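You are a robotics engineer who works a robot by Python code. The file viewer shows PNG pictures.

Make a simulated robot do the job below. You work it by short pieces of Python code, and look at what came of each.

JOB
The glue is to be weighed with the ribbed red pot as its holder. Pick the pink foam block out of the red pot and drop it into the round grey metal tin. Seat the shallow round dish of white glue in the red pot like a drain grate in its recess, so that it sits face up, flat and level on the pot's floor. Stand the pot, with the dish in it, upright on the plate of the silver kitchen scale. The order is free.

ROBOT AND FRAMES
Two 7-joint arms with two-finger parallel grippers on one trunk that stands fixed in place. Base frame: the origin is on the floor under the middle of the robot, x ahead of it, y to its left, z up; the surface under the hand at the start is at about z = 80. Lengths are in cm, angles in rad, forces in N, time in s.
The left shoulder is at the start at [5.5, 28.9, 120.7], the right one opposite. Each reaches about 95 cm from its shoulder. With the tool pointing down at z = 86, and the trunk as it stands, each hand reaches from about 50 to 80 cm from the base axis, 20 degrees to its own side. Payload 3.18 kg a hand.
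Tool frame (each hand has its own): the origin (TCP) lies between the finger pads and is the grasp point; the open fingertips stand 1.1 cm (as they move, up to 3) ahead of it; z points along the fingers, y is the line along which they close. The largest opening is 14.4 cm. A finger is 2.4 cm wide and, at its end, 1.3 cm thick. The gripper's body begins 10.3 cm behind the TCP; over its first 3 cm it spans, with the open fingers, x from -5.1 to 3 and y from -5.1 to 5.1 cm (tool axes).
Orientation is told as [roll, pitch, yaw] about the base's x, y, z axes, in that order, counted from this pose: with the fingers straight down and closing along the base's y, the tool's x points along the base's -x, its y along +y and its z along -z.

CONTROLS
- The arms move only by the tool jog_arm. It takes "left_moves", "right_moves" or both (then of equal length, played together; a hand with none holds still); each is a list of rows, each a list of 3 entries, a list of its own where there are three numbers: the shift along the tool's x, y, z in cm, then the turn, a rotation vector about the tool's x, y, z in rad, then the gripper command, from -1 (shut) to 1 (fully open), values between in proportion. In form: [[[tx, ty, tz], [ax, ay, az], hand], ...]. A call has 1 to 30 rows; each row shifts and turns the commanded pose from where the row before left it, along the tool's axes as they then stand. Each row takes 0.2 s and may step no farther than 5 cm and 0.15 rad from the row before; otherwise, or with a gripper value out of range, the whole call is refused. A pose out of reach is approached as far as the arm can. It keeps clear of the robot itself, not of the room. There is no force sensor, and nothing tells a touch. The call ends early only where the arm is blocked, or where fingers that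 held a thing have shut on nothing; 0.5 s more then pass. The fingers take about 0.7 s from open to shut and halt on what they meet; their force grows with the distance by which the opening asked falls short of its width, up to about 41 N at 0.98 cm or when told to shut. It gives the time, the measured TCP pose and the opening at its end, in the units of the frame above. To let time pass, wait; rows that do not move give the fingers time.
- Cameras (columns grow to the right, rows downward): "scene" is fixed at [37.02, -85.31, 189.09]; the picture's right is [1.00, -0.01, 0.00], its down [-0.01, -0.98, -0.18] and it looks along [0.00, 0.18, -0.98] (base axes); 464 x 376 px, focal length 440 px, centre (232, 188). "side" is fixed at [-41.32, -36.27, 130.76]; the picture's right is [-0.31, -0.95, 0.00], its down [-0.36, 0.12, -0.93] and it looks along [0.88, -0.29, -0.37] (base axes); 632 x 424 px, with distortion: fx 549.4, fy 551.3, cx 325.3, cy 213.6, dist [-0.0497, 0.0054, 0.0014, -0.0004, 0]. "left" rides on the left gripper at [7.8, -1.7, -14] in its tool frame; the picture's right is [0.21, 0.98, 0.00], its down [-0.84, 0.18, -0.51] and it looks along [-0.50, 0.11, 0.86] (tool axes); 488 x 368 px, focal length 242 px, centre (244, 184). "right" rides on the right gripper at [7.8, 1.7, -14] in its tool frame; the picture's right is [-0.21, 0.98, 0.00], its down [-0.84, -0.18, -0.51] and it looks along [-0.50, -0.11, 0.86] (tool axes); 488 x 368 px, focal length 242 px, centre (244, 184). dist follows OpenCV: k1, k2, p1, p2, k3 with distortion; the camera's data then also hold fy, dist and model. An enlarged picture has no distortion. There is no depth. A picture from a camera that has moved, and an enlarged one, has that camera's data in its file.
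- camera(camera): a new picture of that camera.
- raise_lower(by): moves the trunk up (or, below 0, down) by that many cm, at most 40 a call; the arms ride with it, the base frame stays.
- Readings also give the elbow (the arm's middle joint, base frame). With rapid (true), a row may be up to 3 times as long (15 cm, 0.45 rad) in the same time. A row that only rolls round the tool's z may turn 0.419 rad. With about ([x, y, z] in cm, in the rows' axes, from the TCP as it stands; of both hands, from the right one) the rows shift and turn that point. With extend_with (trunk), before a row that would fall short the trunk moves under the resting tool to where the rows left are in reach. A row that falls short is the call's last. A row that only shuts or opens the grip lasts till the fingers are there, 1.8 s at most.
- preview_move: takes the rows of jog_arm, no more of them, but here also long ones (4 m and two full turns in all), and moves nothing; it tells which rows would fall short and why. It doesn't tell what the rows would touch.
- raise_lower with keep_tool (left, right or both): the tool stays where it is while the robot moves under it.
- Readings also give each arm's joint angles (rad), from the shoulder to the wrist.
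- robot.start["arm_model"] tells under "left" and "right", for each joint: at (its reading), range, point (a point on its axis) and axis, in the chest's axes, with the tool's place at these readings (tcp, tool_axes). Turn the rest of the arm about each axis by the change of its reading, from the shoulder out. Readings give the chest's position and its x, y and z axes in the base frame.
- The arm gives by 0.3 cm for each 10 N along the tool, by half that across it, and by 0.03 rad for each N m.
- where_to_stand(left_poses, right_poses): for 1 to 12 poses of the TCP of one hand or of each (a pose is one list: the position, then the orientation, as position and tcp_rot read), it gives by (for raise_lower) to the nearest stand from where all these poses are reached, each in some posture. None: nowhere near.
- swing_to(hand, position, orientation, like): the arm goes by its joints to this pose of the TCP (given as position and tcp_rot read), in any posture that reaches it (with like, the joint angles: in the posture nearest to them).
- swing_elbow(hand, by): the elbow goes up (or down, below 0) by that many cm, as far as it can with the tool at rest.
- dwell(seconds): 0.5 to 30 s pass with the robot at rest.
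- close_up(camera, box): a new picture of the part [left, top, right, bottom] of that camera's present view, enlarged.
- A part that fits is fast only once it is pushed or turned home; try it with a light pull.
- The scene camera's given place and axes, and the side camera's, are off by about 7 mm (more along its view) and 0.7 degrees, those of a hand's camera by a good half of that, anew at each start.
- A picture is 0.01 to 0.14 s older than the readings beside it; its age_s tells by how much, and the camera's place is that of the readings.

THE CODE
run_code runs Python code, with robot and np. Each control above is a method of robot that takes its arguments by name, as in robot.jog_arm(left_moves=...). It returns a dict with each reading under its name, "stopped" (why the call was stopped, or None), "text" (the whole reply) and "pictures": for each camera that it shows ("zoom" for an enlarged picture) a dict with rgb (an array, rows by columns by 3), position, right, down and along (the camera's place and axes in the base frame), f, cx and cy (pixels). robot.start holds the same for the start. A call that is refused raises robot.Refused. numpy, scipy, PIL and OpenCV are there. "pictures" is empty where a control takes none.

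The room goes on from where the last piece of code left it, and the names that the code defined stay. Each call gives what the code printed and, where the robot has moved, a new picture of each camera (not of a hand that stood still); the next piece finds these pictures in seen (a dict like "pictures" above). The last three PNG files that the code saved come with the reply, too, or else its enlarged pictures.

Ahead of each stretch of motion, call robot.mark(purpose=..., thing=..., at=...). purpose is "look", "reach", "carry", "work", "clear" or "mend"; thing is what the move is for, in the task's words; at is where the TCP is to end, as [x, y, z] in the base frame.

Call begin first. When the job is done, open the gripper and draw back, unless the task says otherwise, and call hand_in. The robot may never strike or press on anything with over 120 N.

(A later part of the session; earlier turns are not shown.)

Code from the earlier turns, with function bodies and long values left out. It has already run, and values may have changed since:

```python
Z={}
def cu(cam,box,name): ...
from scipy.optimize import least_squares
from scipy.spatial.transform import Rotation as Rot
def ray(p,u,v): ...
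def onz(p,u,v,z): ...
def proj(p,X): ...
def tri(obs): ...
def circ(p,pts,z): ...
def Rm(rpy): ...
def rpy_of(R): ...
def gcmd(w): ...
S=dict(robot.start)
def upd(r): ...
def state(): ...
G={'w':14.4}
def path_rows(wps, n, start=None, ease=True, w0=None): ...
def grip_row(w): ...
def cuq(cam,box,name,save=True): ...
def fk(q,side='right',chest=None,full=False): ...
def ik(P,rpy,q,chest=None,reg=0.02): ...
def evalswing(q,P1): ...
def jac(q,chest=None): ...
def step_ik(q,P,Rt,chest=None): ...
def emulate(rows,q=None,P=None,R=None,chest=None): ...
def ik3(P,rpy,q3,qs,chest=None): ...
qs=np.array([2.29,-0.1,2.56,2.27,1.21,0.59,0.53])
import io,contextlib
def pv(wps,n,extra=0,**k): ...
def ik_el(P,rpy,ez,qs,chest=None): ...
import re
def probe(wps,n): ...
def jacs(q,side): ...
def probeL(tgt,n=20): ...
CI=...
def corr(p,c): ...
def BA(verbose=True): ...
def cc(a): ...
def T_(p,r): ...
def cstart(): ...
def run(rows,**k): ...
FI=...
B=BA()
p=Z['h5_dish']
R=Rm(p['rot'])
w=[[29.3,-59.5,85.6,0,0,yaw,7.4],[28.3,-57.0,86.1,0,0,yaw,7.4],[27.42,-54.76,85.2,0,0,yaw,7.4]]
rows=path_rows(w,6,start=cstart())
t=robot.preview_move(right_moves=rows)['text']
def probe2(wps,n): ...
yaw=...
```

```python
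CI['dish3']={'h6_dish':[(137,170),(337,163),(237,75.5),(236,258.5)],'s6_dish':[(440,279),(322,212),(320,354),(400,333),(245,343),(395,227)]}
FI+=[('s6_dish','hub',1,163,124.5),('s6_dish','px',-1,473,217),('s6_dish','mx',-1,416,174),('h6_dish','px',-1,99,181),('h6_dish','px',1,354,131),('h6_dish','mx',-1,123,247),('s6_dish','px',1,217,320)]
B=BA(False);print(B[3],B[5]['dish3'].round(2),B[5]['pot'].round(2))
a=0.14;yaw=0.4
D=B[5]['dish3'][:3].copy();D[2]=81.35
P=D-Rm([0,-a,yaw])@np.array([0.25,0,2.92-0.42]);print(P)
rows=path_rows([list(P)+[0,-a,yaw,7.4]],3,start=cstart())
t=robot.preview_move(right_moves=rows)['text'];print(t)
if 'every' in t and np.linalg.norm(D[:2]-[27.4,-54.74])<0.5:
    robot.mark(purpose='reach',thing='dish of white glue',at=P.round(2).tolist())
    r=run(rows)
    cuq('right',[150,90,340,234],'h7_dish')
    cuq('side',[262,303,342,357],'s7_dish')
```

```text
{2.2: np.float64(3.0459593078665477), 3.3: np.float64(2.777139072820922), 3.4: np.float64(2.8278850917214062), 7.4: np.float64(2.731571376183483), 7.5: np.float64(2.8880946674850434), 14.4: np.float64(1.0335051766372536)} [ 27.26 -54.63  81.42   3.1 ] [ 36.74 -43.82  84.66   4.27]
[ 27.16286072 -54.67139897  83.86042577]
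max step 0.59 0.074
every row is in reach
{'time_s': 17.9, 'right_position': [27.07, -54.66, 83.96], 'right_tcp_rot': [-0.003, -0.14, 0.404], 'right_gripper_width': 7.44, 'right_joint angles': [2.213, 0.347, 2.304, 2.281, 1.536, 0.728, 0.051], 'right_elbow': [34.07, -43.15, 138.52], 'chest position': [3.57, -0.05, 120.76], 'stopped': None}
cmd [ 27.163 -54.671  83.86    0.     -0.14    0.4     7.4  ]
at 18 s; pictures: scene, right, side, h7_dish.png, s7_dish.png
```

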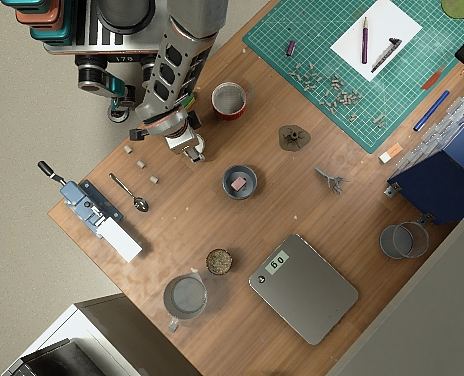

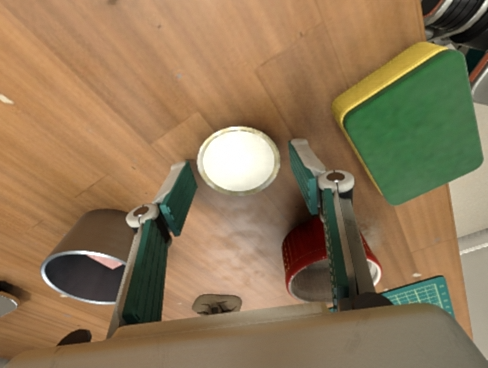

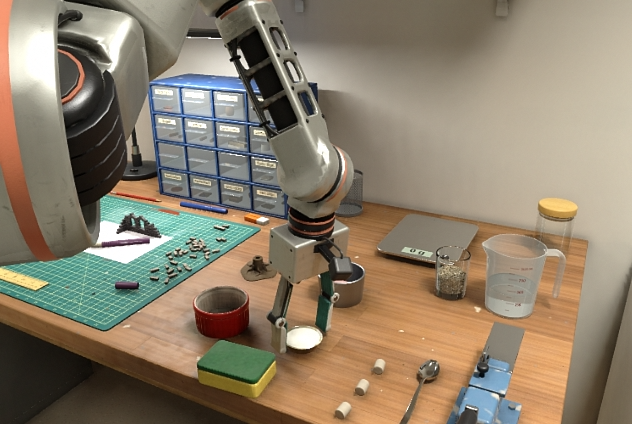

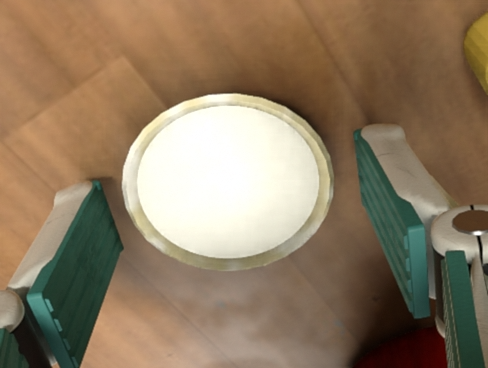

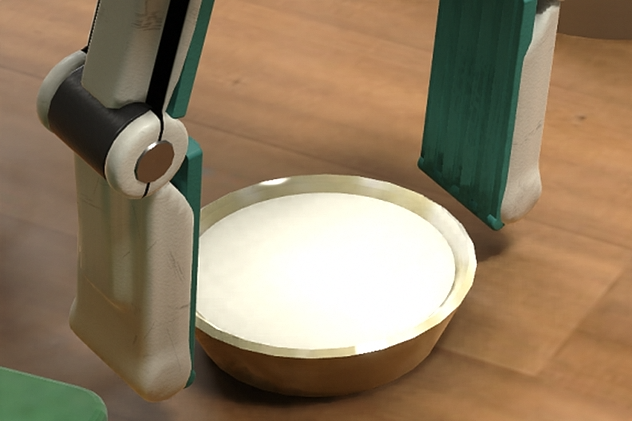

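```python
CI['dish3'].update({'h7_dish':[(122,183),(334,179),(229,93),(228,270)],'s7_dish':[(477,260),(328,174),(330,357),(425,330),(235,344),(420,194)]})
FI+=[('s7_dish','hub',1,155,162),('s7_dish','px',-1,497,231),('s7_dish','mx',-1,418,166),('s7_dish','px',1,192,385)]
B=BA(False);print(B[3],B[5]['dish3'].round(2))
R=Rm(S['right_tcp_rot']);l=R.T@(B[5]['dish3'][:3]-S['right_position']);print('rim centre in tool',l.round(2))
dz=float(np.clip(l[2]-(B[3][7.4]+0.08-0.45),0,0.4));print(dz)
c=cstart();d=R[:,1]*l[1]
rows=path_rows([[c[0]+d[0],c[1]+d[1],c[2]-dz]+c[3:6]+[6.9]],2,start=c)+[grip_row(5.75)]
robot.mark(purpose='reach',thing='dish of white glue',at=[round(c[0],2),round(c[1],2),round(c[2]-dz,2)])
r=run(rows)
cuq('right',[150,90,340,234],'h8_dish')
cuq('side',[262,303,342,357],'s8_dish')
```

```text
{2.2: np.float64(3.022769303543267), 3.3: np.float64(2.756831262358468), 3.4: np.float64(2.8048435823995663), 7.4: np.float64(2.746646160407751), 7.5: np.float64(2.863112914420834), 14.4: np.float64(1.019347423144564)} [ 27.27 -54.68  81.43   3.08]
rim centre in tool [ 0.18 -0.09  2.53]
0.15276112155753374
max step 0.09 0.0
{'time_s': 19.1, 'right_position': [27.21, -54.97, 83.69], 'right_tcp_rot': [-0.003, -0.141, 0.404], 'right_gripper_width': 6.16, 'right_joint angles': [2.206, 0.353, 2.306, 2.278, 1.539, 0.73, 0.047], 'right_elbow': [33.69, -43.57, 138.22], 'chest position': [3.57, -0.05, 120.76], 'stopped': None}
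cmd [ 27.199 -54.757  83.708   0.     -0.14    0.4     5.75 ]
at 19 s; pictures: scene, right, side, h8_dish.png, s8_dish.png
```

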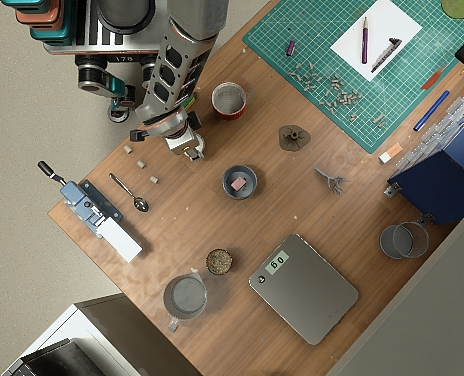

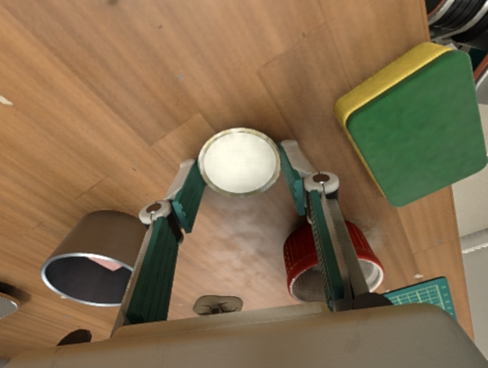

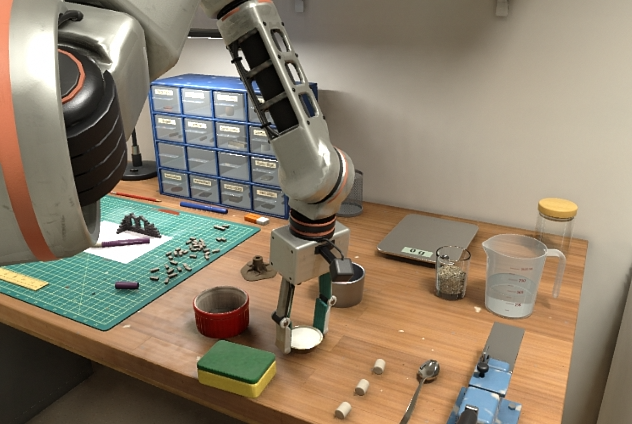

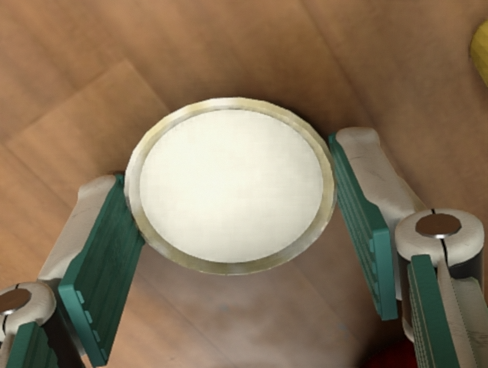

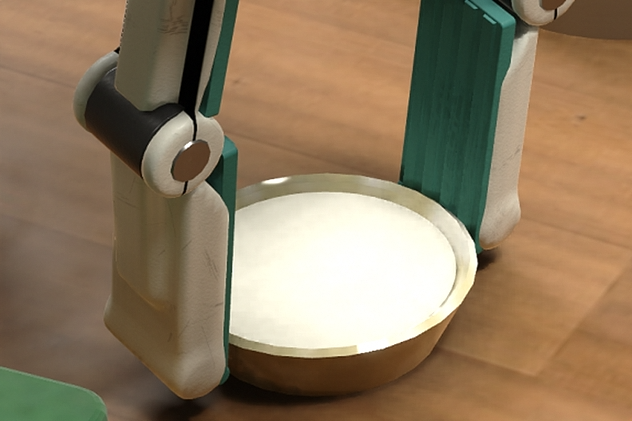

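```python
a=0.14;g=5.75
w=[[27.3,-54.7,86.0,0,-a,0.42,g],[29.0,-52.7,89.2,0,-a,0.56,g],[33.5,-47.6,89.9,0,-a,0.88,g],[36.65,-43.97,88.9,0,-a,1.05,g]]
rows=path_rows(w,13,start=cstart())
t=pv(w+[[36.65,-43.97,87.5,0,-a,1.05,g]],18,start=cstart());print(t)
t2=robot.preview_move(right_moves=rows)['text'];print(t2)
if 'every' in t and 'every' in t2:
    robot.mark(purpose='carry',thing='dish of white glue',at=[36.65,-43.97,87.7])
    r=run(rows)
    cuq('right',[150,90,340,234],'h9')
    cuq('side',[176,262,272,342],'s9')
    cuq('scene',[198,72,262,128],'c9')
```

```text
max step 1.9 0.081
every row is in reach
every row is in reach
{'time_s': 22.2, 'right_position': [36.5, -44.09, 88.77], 'right_tcp_rot': [0.002, -0.139, 1.051], 'right_gripper_width': 6.16, 'right_joint angles': [2.36, 0.044, 2.539, 2.271, 1.168, 0.637, 0.168], 'right_elbow': [33.39, -32.17, 144.0], 'chest position': [3.47, 0.03, 120.55], 'stopped': None}
cmd [ 36.65 -43.97  88.9    0.    -0.14   1.05   5.75]
at 22 s; pictures: scene, right, side, h9.png, s9.png, c9.png
```

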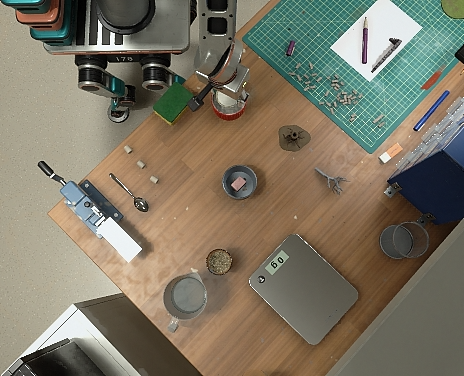

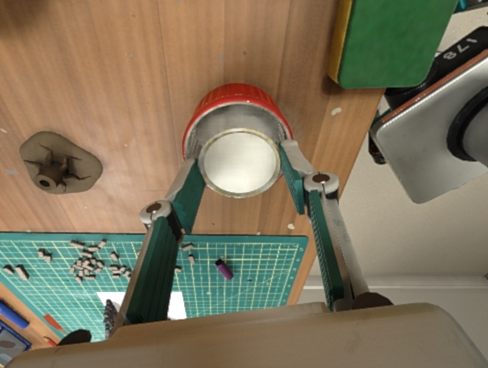

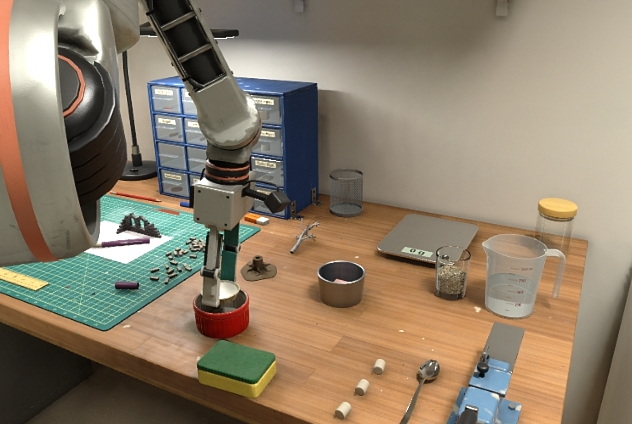

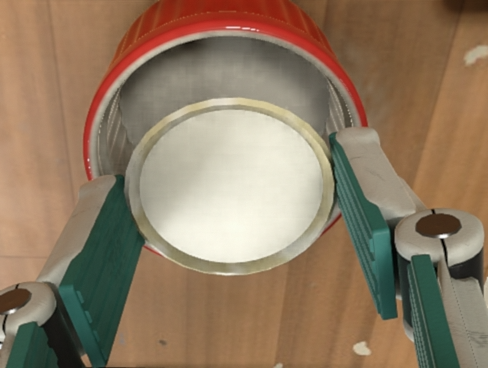

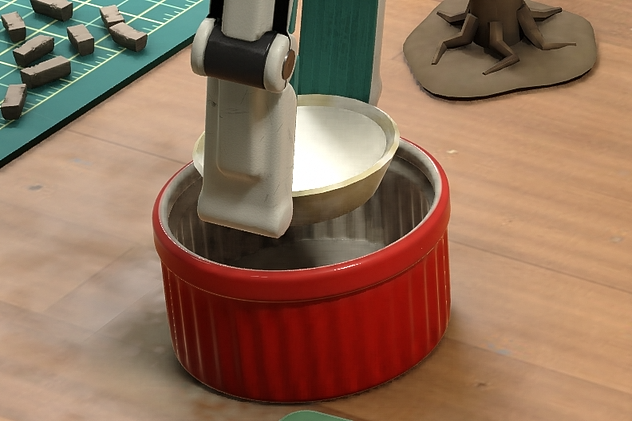

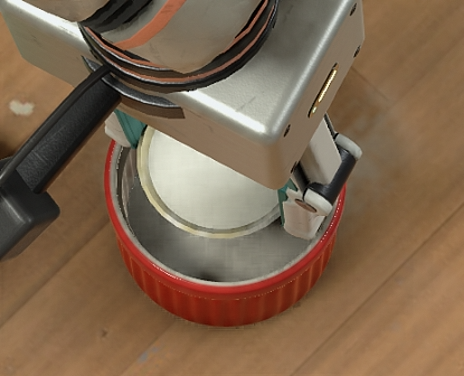

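```python
CI['held']={'h9':[(124,187),(335,182),(230,97),(230,276)],'s9':[(400,134),(320,94),(300,196),(360,180),(193,158)],'c9':[(137,165),(218,237),(160,213),(270,220)]}
CI['pot']['h9']=[(232,30),(92,140),(360,125),(135,58),(320,58)]
FI+=[('h9','hub',1,438,224),('h9','hub',-1,12,300),('s9','hub',1,289,65),('c9','hub',-1,308,205),('h9','px',1,329,136),('h9','px',-1,123,176),('s8_dish','hub',1,191,161),('s8_dish','px',1,225,383)]
B=BA(False);print(B[3],B[5]['held'].round(2),B[5]['pot'].round(2))
R=Rm(S['right_tcp_rot']);P=np.array(S['right_position'])
for s in (1,-1):
    print([(P+R@np.array([x,s*3.9,B[3][6.2]])).round(2) for x in (1.1,0,-1.1)])
```

```text
{2.2: np.float64(2.9858494446800883), 3.3: np.float64(2.723436191720849), 3.4: np.float64(2.7677875080925505), 6.2: np.float64(2.831025830634879), 7.4: np.float64(2.695513018312728), 7.5: np.float64(2.8209535177065144), 14.4: np.float64(0.9931570114229398)} [ 36.61 -43.86  86.58   3.07] [ 36.72 -43.86  84.72   4.27]
[array([ 32.76, -42.76,  85.82]), array([ 33.3 , -41.81,  85.97]), array([ 33.85, -40.87,  86.13])]
[array([ 39.53, -46.63,  85.81]), array([ 40.08, -45.68,  85.96]), array([ 40.62, -44.74,  86.11])]
at 22 s; pictures: none, as the robot has not moved
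```

```python
w=[[36.72,-43.98,87.68,0,-0.14,1.05,5.75]]
rows=path_rows(w,4,start=cstart())
t=robot.preview_move(right_moves=rows)['text'];print(t)
if 'every' in t:
    robot.mark(purpose='carry',thing='dish of white glue',at=[36.72,-43.98,87.68])
    r=run(rows)
    cuq('side',[176,262,272,342],'s10a')
    if not r['stopped'] and np.linalg.norm(np.array(S['right_position'])-[36.62,-44.08,87.68])<0.35:
        robot.mark(purpose='clear',thing='dish of white glue',at=[36.72,-43.98,87.68])
        r=run([grip_row(7.2)])
    cuq('right',[150,90,340,234],'h10')
    cuq('side',[176,262,272,342],'s10')
```

```text
max step 0.38 0.0
every row is in reach
{'time_s': 23.5, 'right_position': [36.65, -43.81, 87.8], 'right_tcp_rot': [0.003, -0.139, 1.049], 'right_gripper_width': 6.16, 'right_joint angles': [2.334, 0.065, 2.559, 2.262, 1.216, 0.614, 0.136], 'right_elbow': [33.89, -32.88, 143.23], 'chest position': [3.46, 0.02, 120.55], 'stopped': None}
cmd [ 36.72 -43.98  87.68   0.    -0.14   1.05   5.75]
{'time_s': 24.2, 'right_position': [36.65, -43.81, 87.8], 'right_tcp_rot': [0.003, -0.139, 1.049], 'right_gripper_width': 7.14, 'right_joint angles': [2.334, 0.063, 2.559, 2.262, 1.216, 0.614, 0.134], 'right_elbow': [33.89, -32.88, 143.23], 'chest position': [3.45, 0.03, 120.55], 'stopped': None}
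cmd [ 36.72 -43.98  87.68   0.    -0.14   1.05   7.2 ]
at 24 s; pictures: scene, right, side, s10a.png, h10.png, s10.png
```

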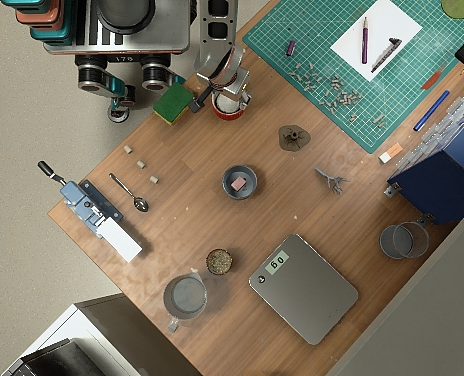

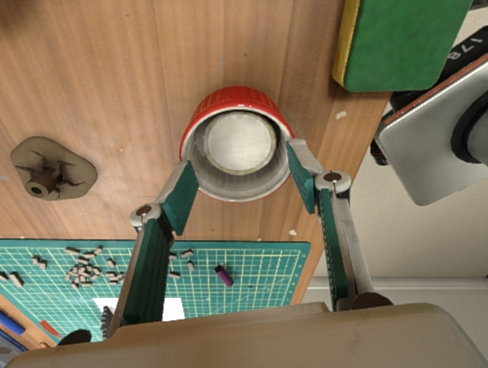

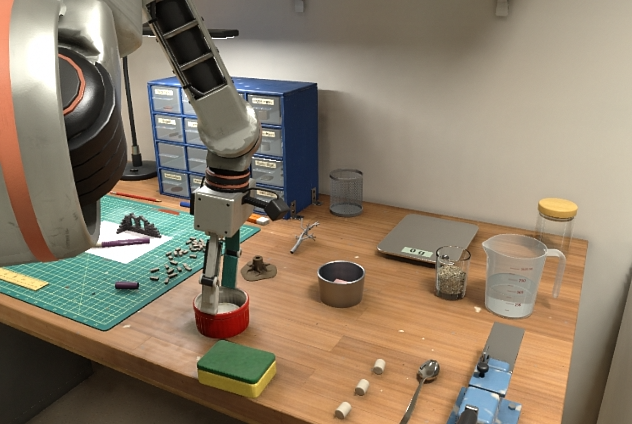

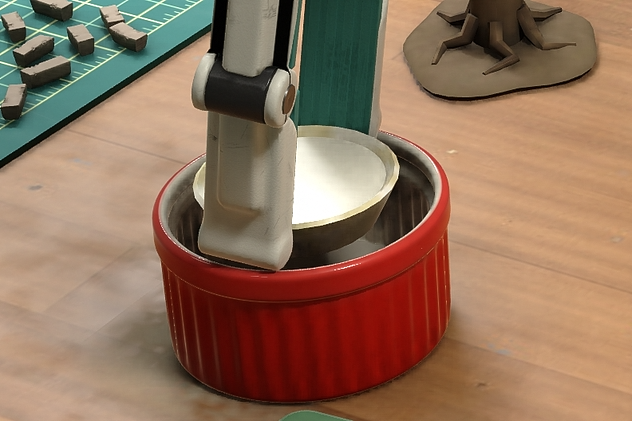

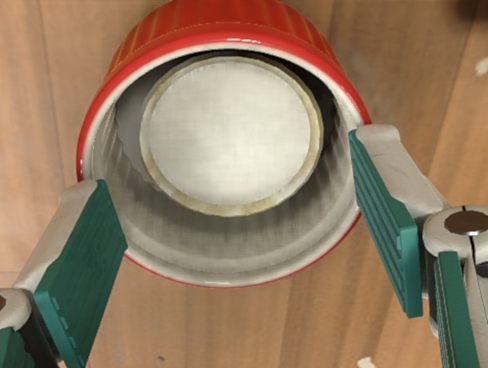

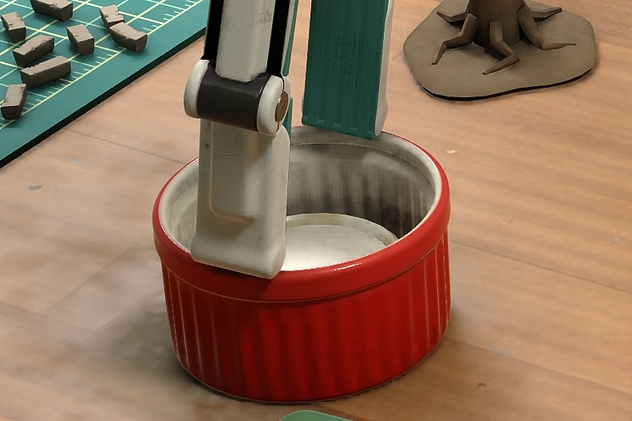

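```python
def fit_disc(obs,r,x0):
    def f(x):
        n=np.array([x[3],x[4],1]);n/=np.linalg.norm(n);out=[]
        for a,pts in obs.items():
            c=cc(a)
            for u,v in pts:
                o,d=ray(c,u,v);X=o+d*((x[:3]-o)@n)/(d@n);out.append(np.linalg.norm(X-x[:3])-r)
        return out
    s=least_squares(f,list(x0)+[0,0]);return s.x.round(3),np.abs(s.fun).max().round(3)
print(fit_disc({'h10':[(140,136),(324,131),(232,53),(232,217)],'s10':[(322,213),(365,219),(395,236)]},3.09,[36.7,-43.8,82.2]))
c=np.array([onz(cc('sc_scale'),u,v,81.9) for u,v in [(200,24),(392,207),(256,354),(66,167)]]);print(c.round(1),c.mean(0))
for a,b,d in [((168,79),(204,215),(350,146)),((119,127),(315,238),(254,106)),((188,99),(218,198),(333,172)),((138,148),(327,220),(238,132))]:
    print(tri([(cc('sc_scale'),*a),(cc('sd_scale'),*b),(cc('r0_scale'),*d)]))
a=0.45;yaw=0.75
def tcp_for(c,yaw,a=0.45): return list(np.array(c)-Rm([0,-a,yaw])@np.array([0,0,0.0]))
wg=[[36.65,-43.9,87.9,0,-0.2,1.0,10.6],[36.7,-43.86,86.6,0,-0.34,0.87,10.8],[36.72,-43.86,84.1,0,-a,yaw,10.8]]
print(pv(wg,7,start=cstart()))
wc=[[36.8,-44.1,87,0,-a,yaw,8],[39.5,-50,92,0,-a,0.4,8],[47.5,-72,92.5,0,-a,-0.6,8]]
print(pv(wg+wc,30,start=cstart()))
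print(pv(wg+wc+[[54,-90,91,0,-a,-0.9,8],[54,-90,86,0,-a,-0.9,8]],30,start=cstart()))
for yw in [-0.7,-0.9,-1.1]:
    print(yw,robot.where_to_stand(right_poses=[[54.4,-90.7,86,0,-a,yw],[54,-90,92,0,-a,yw],[47.5,-72,92.5,0,-a,-0.6]])['text'])
```

```text
(array([ 3.6777e+01, -4.3649e+01,  8.2234e+01,  7.0000e-03,  2.2000e-02]), np.float64(0.058))
[[  51.8  -76.8   81.9]
 [  67.3  -92.5   81.9]
 [  55.3 -104.    81.9]
 [  40.   -88.7   81.9]] [ 53.59030689 -90.50376082  81.9       ]
(array([ 48.88, -81.44,  81.76]), [0.03, 0.09, 0.09])
(array([ 44.49, -85.58,  81.97]), [0.16, 0.05, 0.19])
(array([ 50.59, -83.06,  81.76]), [0.14, 0.06, 0.1])
(array([ 46.13, -87.21,  81.96]), [0.03, 0.08, 0.07])
every row is in reach
every row is in reach
every row is in reach
-0.7 by: -20.0
-0.9 by: -20.0
-1.1 by: -20.0
at 24 s; pictures: scene, side
```

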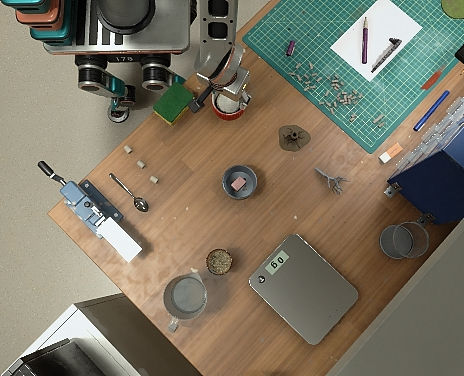

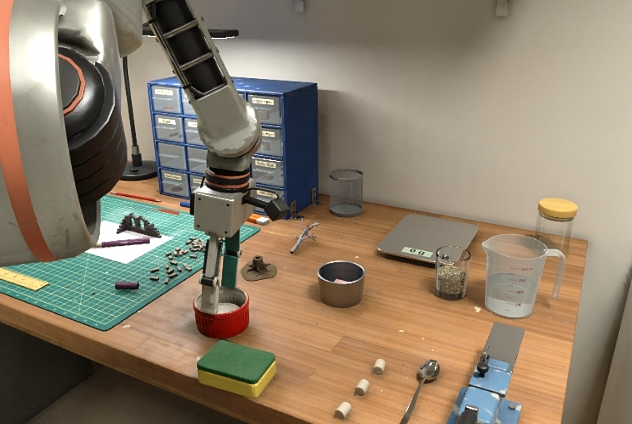

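```python
a=0.6;yaw=0.75
wg=[[36.7,-43.93,87.9,0,-0.42,0.88,10.8],[36.72,-43.88,86.4,0,-0.56,0.78,10.8],[36.72,-43.86,84.05,0,-a,yaw,10.8]]
wc=[[36.8,-44.1,87,0,-a,yaw,8],[39.5,-50,92,0,-a,0.4,8],[47.5,-72,92.5,0,-a,-0.6,8],[53.7,-90.6,90,0,-a,-0.9,8],[53.7,-90.6,85.5,0,-a,-0.9,8]]
t=pv(wg+wc,30,start=cstart());print(t)
st=cstart();st[6]=10.8
rows=path_rows(wg,9,start=st)+[grip_row(8.3)]
t2=robot.preview_move(right_moves=rows)['text'];print(t2)
if 'every' in t and 'every' in t2:
    robot.mark(purpose='reach',thing='ribbed red pot',at=[36.72,-43.86,84.05])
    r=run(rows)
    cuq('right',[130,90,350,256],'h11')
    cuq('side',[176,262,272,342],'s11')
    cuq('scene',[235,222,375,356],'c11_scale')
```

```text
every row is in reach
max step 1.28 0.091
every row is in reach
{'time_s': 27.1, 'right_position': [36.74, -43.89, 84.01], 'right_tcp_rot': [-0.003, -0.601, 0.754], 'right_gripper_width': 8.66, 'right_joint angles': [2.265, 0.518, 2.517, 2.248, 1.449, 0.953, -0.368], 'right_elbow': [31.01, -48.37, 137.61], 'chest position': [3.46, 0.01, 120.52], 'stopped': None}
cmd [ 36.72 -43.86  84.05  -0.    -0.6    0.75   8.3 ]
at 27 s; pictures: scene, right, side, h11.png, s11.png, c11_scale.png
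```

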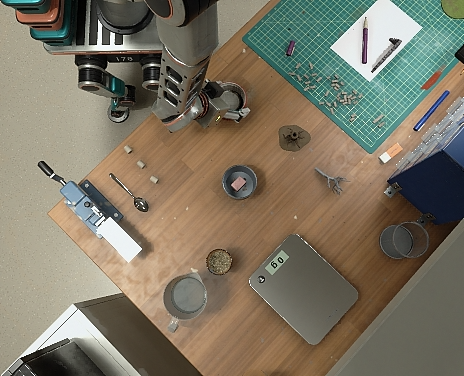

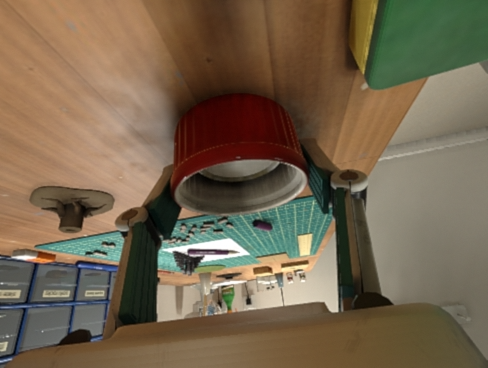

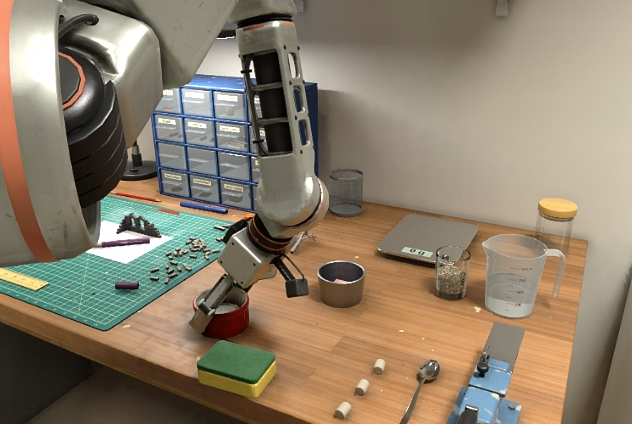

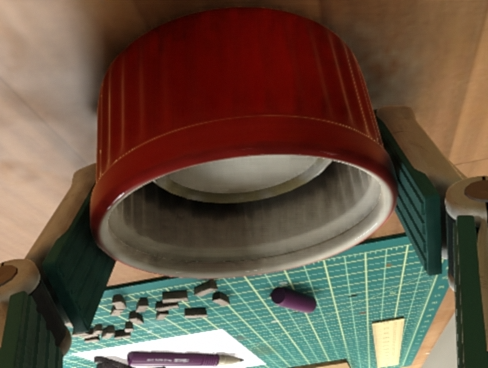

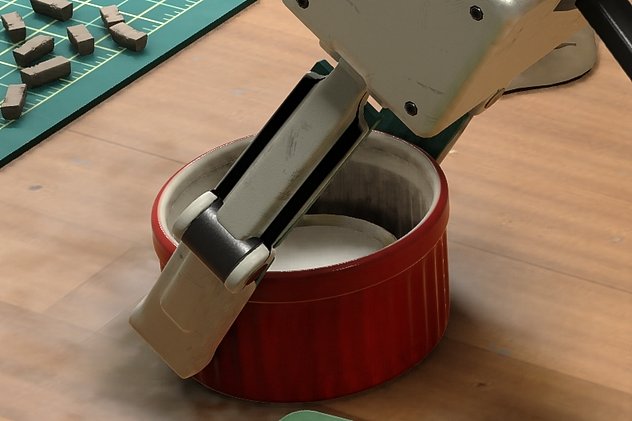

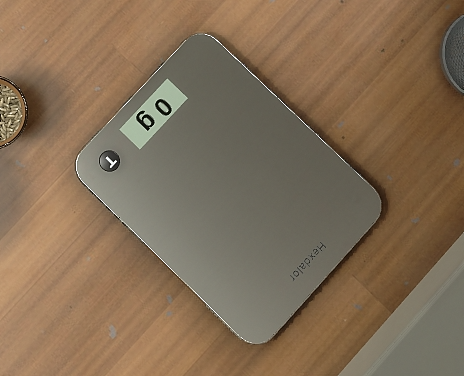

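```python
g=7.95
wc=[[36.8,-44.1,87,0,-a,0.74,g],[39.5,-50,91.8,0,-a,0.4,g],[47.3,-70,92.5,0,-a,-0.4,g],[52.6,-87,90.8,0,-a,-0.85,g],[53.7,-90.6,87.6,0,-a,-0.9,g]]
st=cstart();st[6]=g
rows=path_rows(wc,26,start=st)
t=robot.preview_move(right_moves=rows)['text'];print(t)
if 'every' in t:
    robot.mark(purpose='carry',thing='ribbed red pot with the dish',at=[53.7,-90.6,85.9])
    r=run(rows)
    cuq('right',[130,90,350,256],'h12')
    cuq('side',[365,185,495,275],'s12')
    cuq('scene',[235,222,375,356],'c12')
```

```text
max step 2.98 0.109
every row is in reach
{'time_s': 32.8, 'right_position': [53.73, -90.56, 87.31], 'right_tcp_rot': [0.002, -0.597, -0.894], 'right_gripper_width': 8.66, 'right_joint angles': [1.705, 0.562, 2.201, 0.934, 1.302, 0.691, 2.218], 'right_elbow': [35.15, -50.22, 121.69], 'chest position': [3.46, 0.03, 120.6], 'stopped': None}
cmd [ 53.7   -90.6    87.601   0.     -0.6    -0.9     7.95 ]
at 33 s; pictures: scene, right, side, h12.png, s12.png, c12.png
```

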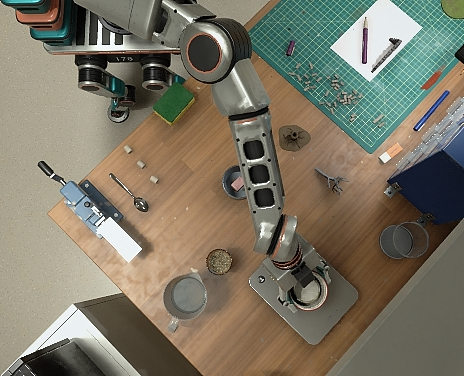

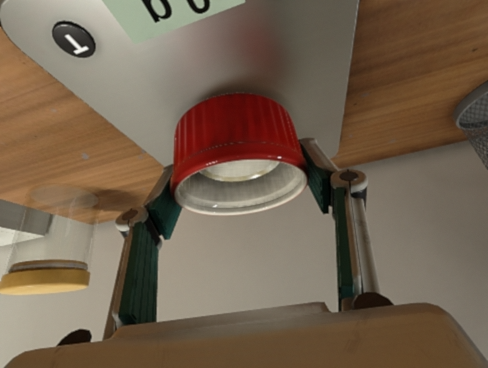

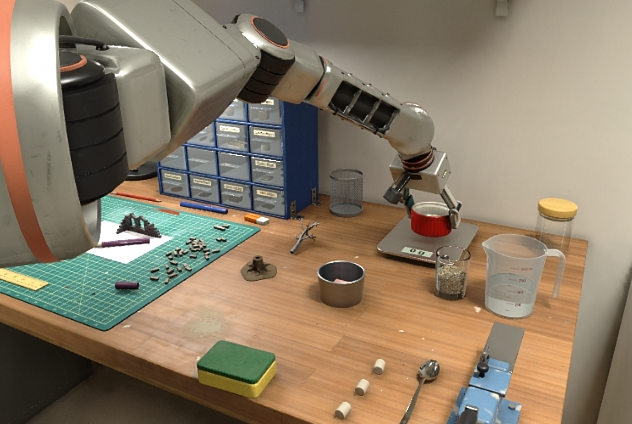

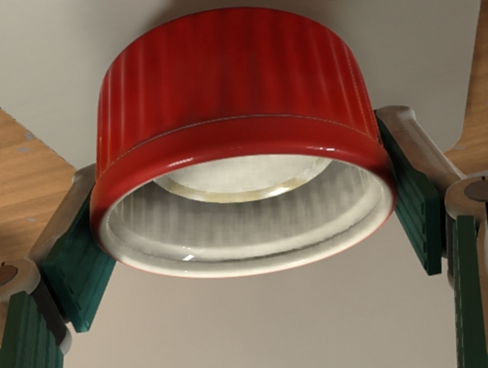

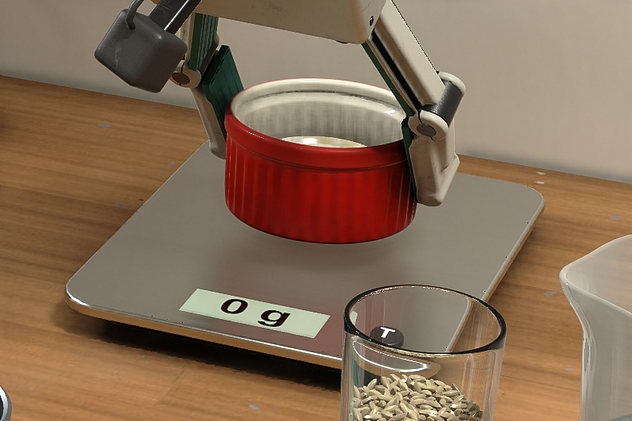

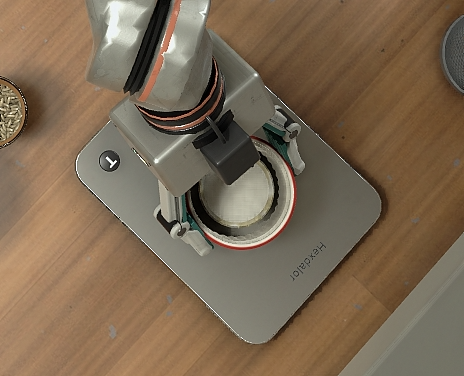

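```python
cuq('right',[0,0,488,368],'h12f',False)
A=tri([(cc('sc_scale'),138,148),(cc('sd_scale'),327,220),(cc('r0_scale'),238,132),(cc('h12f'),136.5,44)]);print(A)
print(tri([(cc('sc_scale'),110,160.5),(cc('sd_scale'),374,236.5),(cc('r0_scale'),207,102),(cc('h12f'),74,40)]))
zs=float(np.clip(A[0][2],81.75,82.0))
gap=S['right_position'][2]-4.05-zs;print('gap',gap)
c=cstart()
rows=path_rows([[c[0],c[1],c[2]-gap-0.25]+c[3:]],4,start=c)
robot.mark(purpose='carry',thing='ribbed red pot with the dish',at=[53.7,-90.6,85.95])
r=run(rows)
cuq('side',[365,185,495,275],'s13')
```

```text
(array([ 46.27, -87.27,  81.88]), [0.16, 0.06, 0.07, 0.18])
(array([ 43.69, -88.31,  81.93]), [0.1, 0.17, 0.05, 0.05])
gap 1.3800000000000097
max step 0.51 0.0
{'time_s': 34.0, 'right_position': [53.77, -90.6, 85.82], 'right_tcp_rot': [0.0, -0.597, -0.894], 'right_gripper_width': 8.66, 'right_joint angles': [1.665, 0.571, 2.22, 0.904, 1.323, 0.677, 2.225], 'right_elbow': [34.86, -50.45, 120.83], 'chest position': [3.46, 0.04, 120.6], 'stopped': None}
cmd [ 53.7   -90.6    85.971   0.     -0.6    -0.9     7.95 ]
at 34 s; pictures: scene, right, side, s13.png
```

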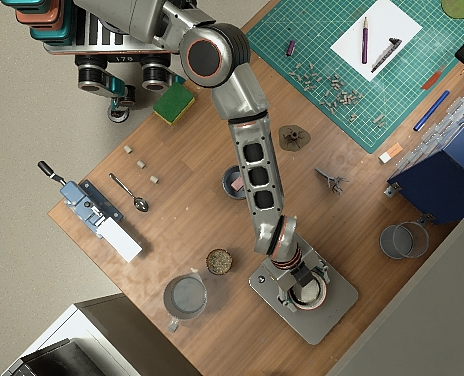

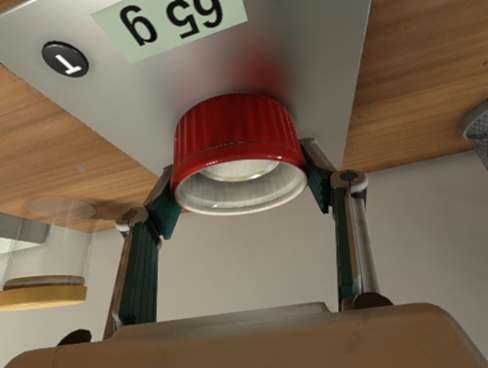

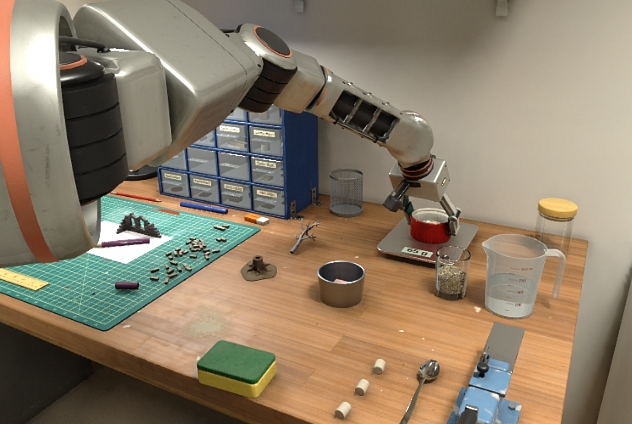

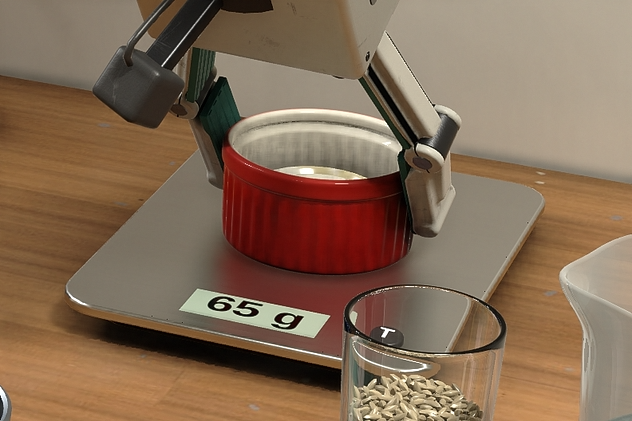

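```python
c=cstart();c[6]=14.4
end=np.array(c[:3])-15*G['T'][:3,2]
rows=[grip_row(12.0)]+path_rows([list(end)+c[3:]],6,start=c)
t=robot.preview_move(right_moves=rows)['text'];print(t)
if 'every' in t:
    robot.mark(purpose='clear',thing='ribbed red pot',at=end.round(1).tolist())
    r=run(rows)
    cuq('scene',[274,262,338,318],'c14')
    cuq('side',[365,185,495,275],'s14')
    cuq('right',[190,55,300,138],'h14')
```

```text
max step 3.22 0.0
every row is in reach
{'time_s': 36.4, 'right_position': [48.45, -83.94, 98.11], 'right_tcp_rot': [0.0, -0.6, -0.892], 'right_gripper_width': 14.39, 'right_joint angles': [2.129, 0.363, 2.115, 1.491, 1.36, 0.644, 1.901], 'right_elbow': [34.46, -44.15, 136.3], 'chest position': [3.4, 0.02, 120.73], 'stopped': None}
cmd [ 48.435 -83.966  98.351   0.     -0.6    -0.9    14.4  ]
at 36 s; pictures: scene, right, side, c14.png, s14.png, h14.png
```

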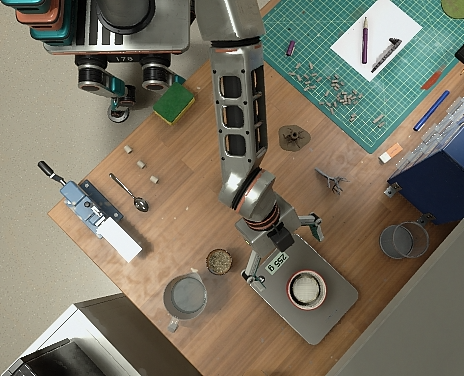

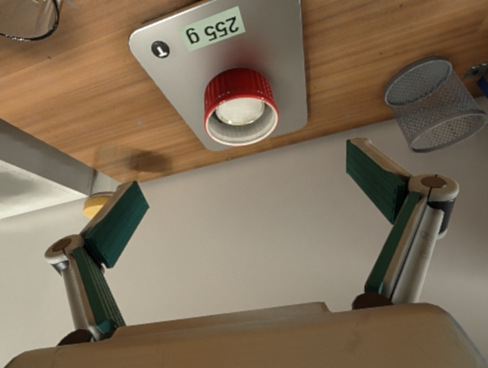

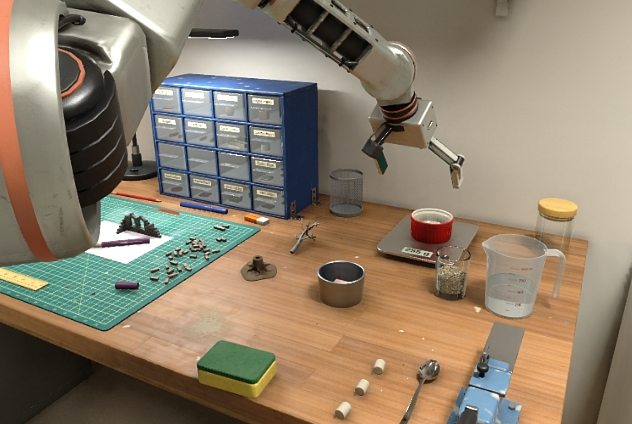

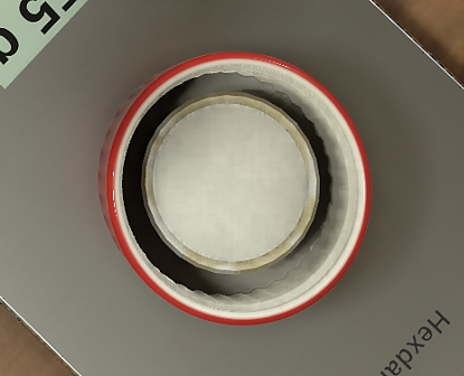

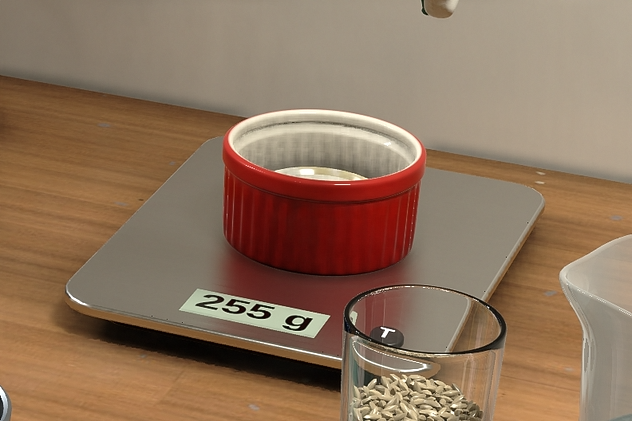

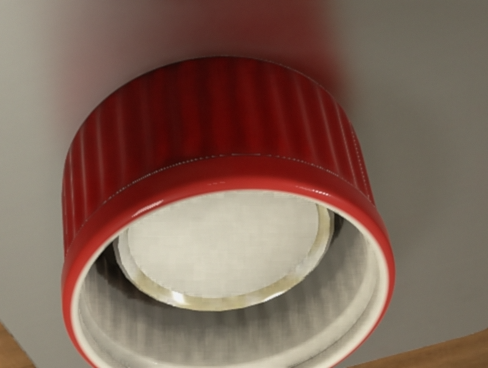

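```python
print(fit_disc({'c14':[(142,184),(320,184),(231,94),(231,274)],'h14':[(114,246),(335,219),(215,311),(150,298),(300,280)],'s14':[(312,167),(277,171),(360,176)]},3.09,[53.8,-90.6,84.1]))
cuq('side',[165,290,255,350],'s15_patch')
cuq('side',[300,252,385,312],'s15_tin')
```

```text
(array([ 5.3810e+01, -9.0611e+01,  8.3874e+01, -3.3000e-02,  2.0000e-03]), np.float64(0.119))
at 36 s; pictures: s15_patch.png, s15_tin.png
```

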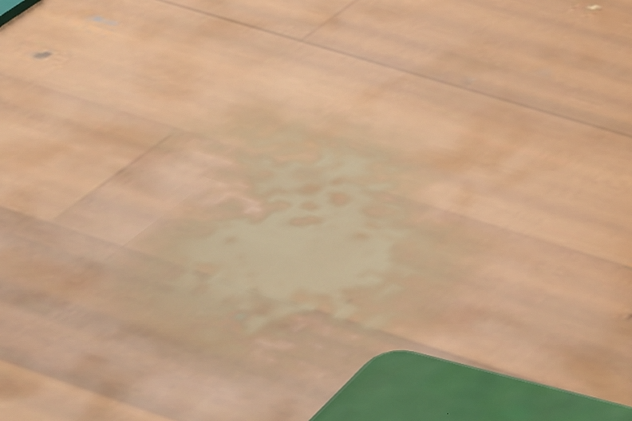

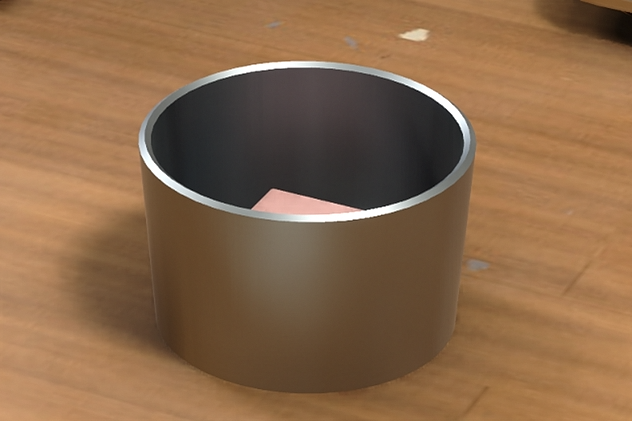

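Request:
hand_in()

```text
Handed in.
```

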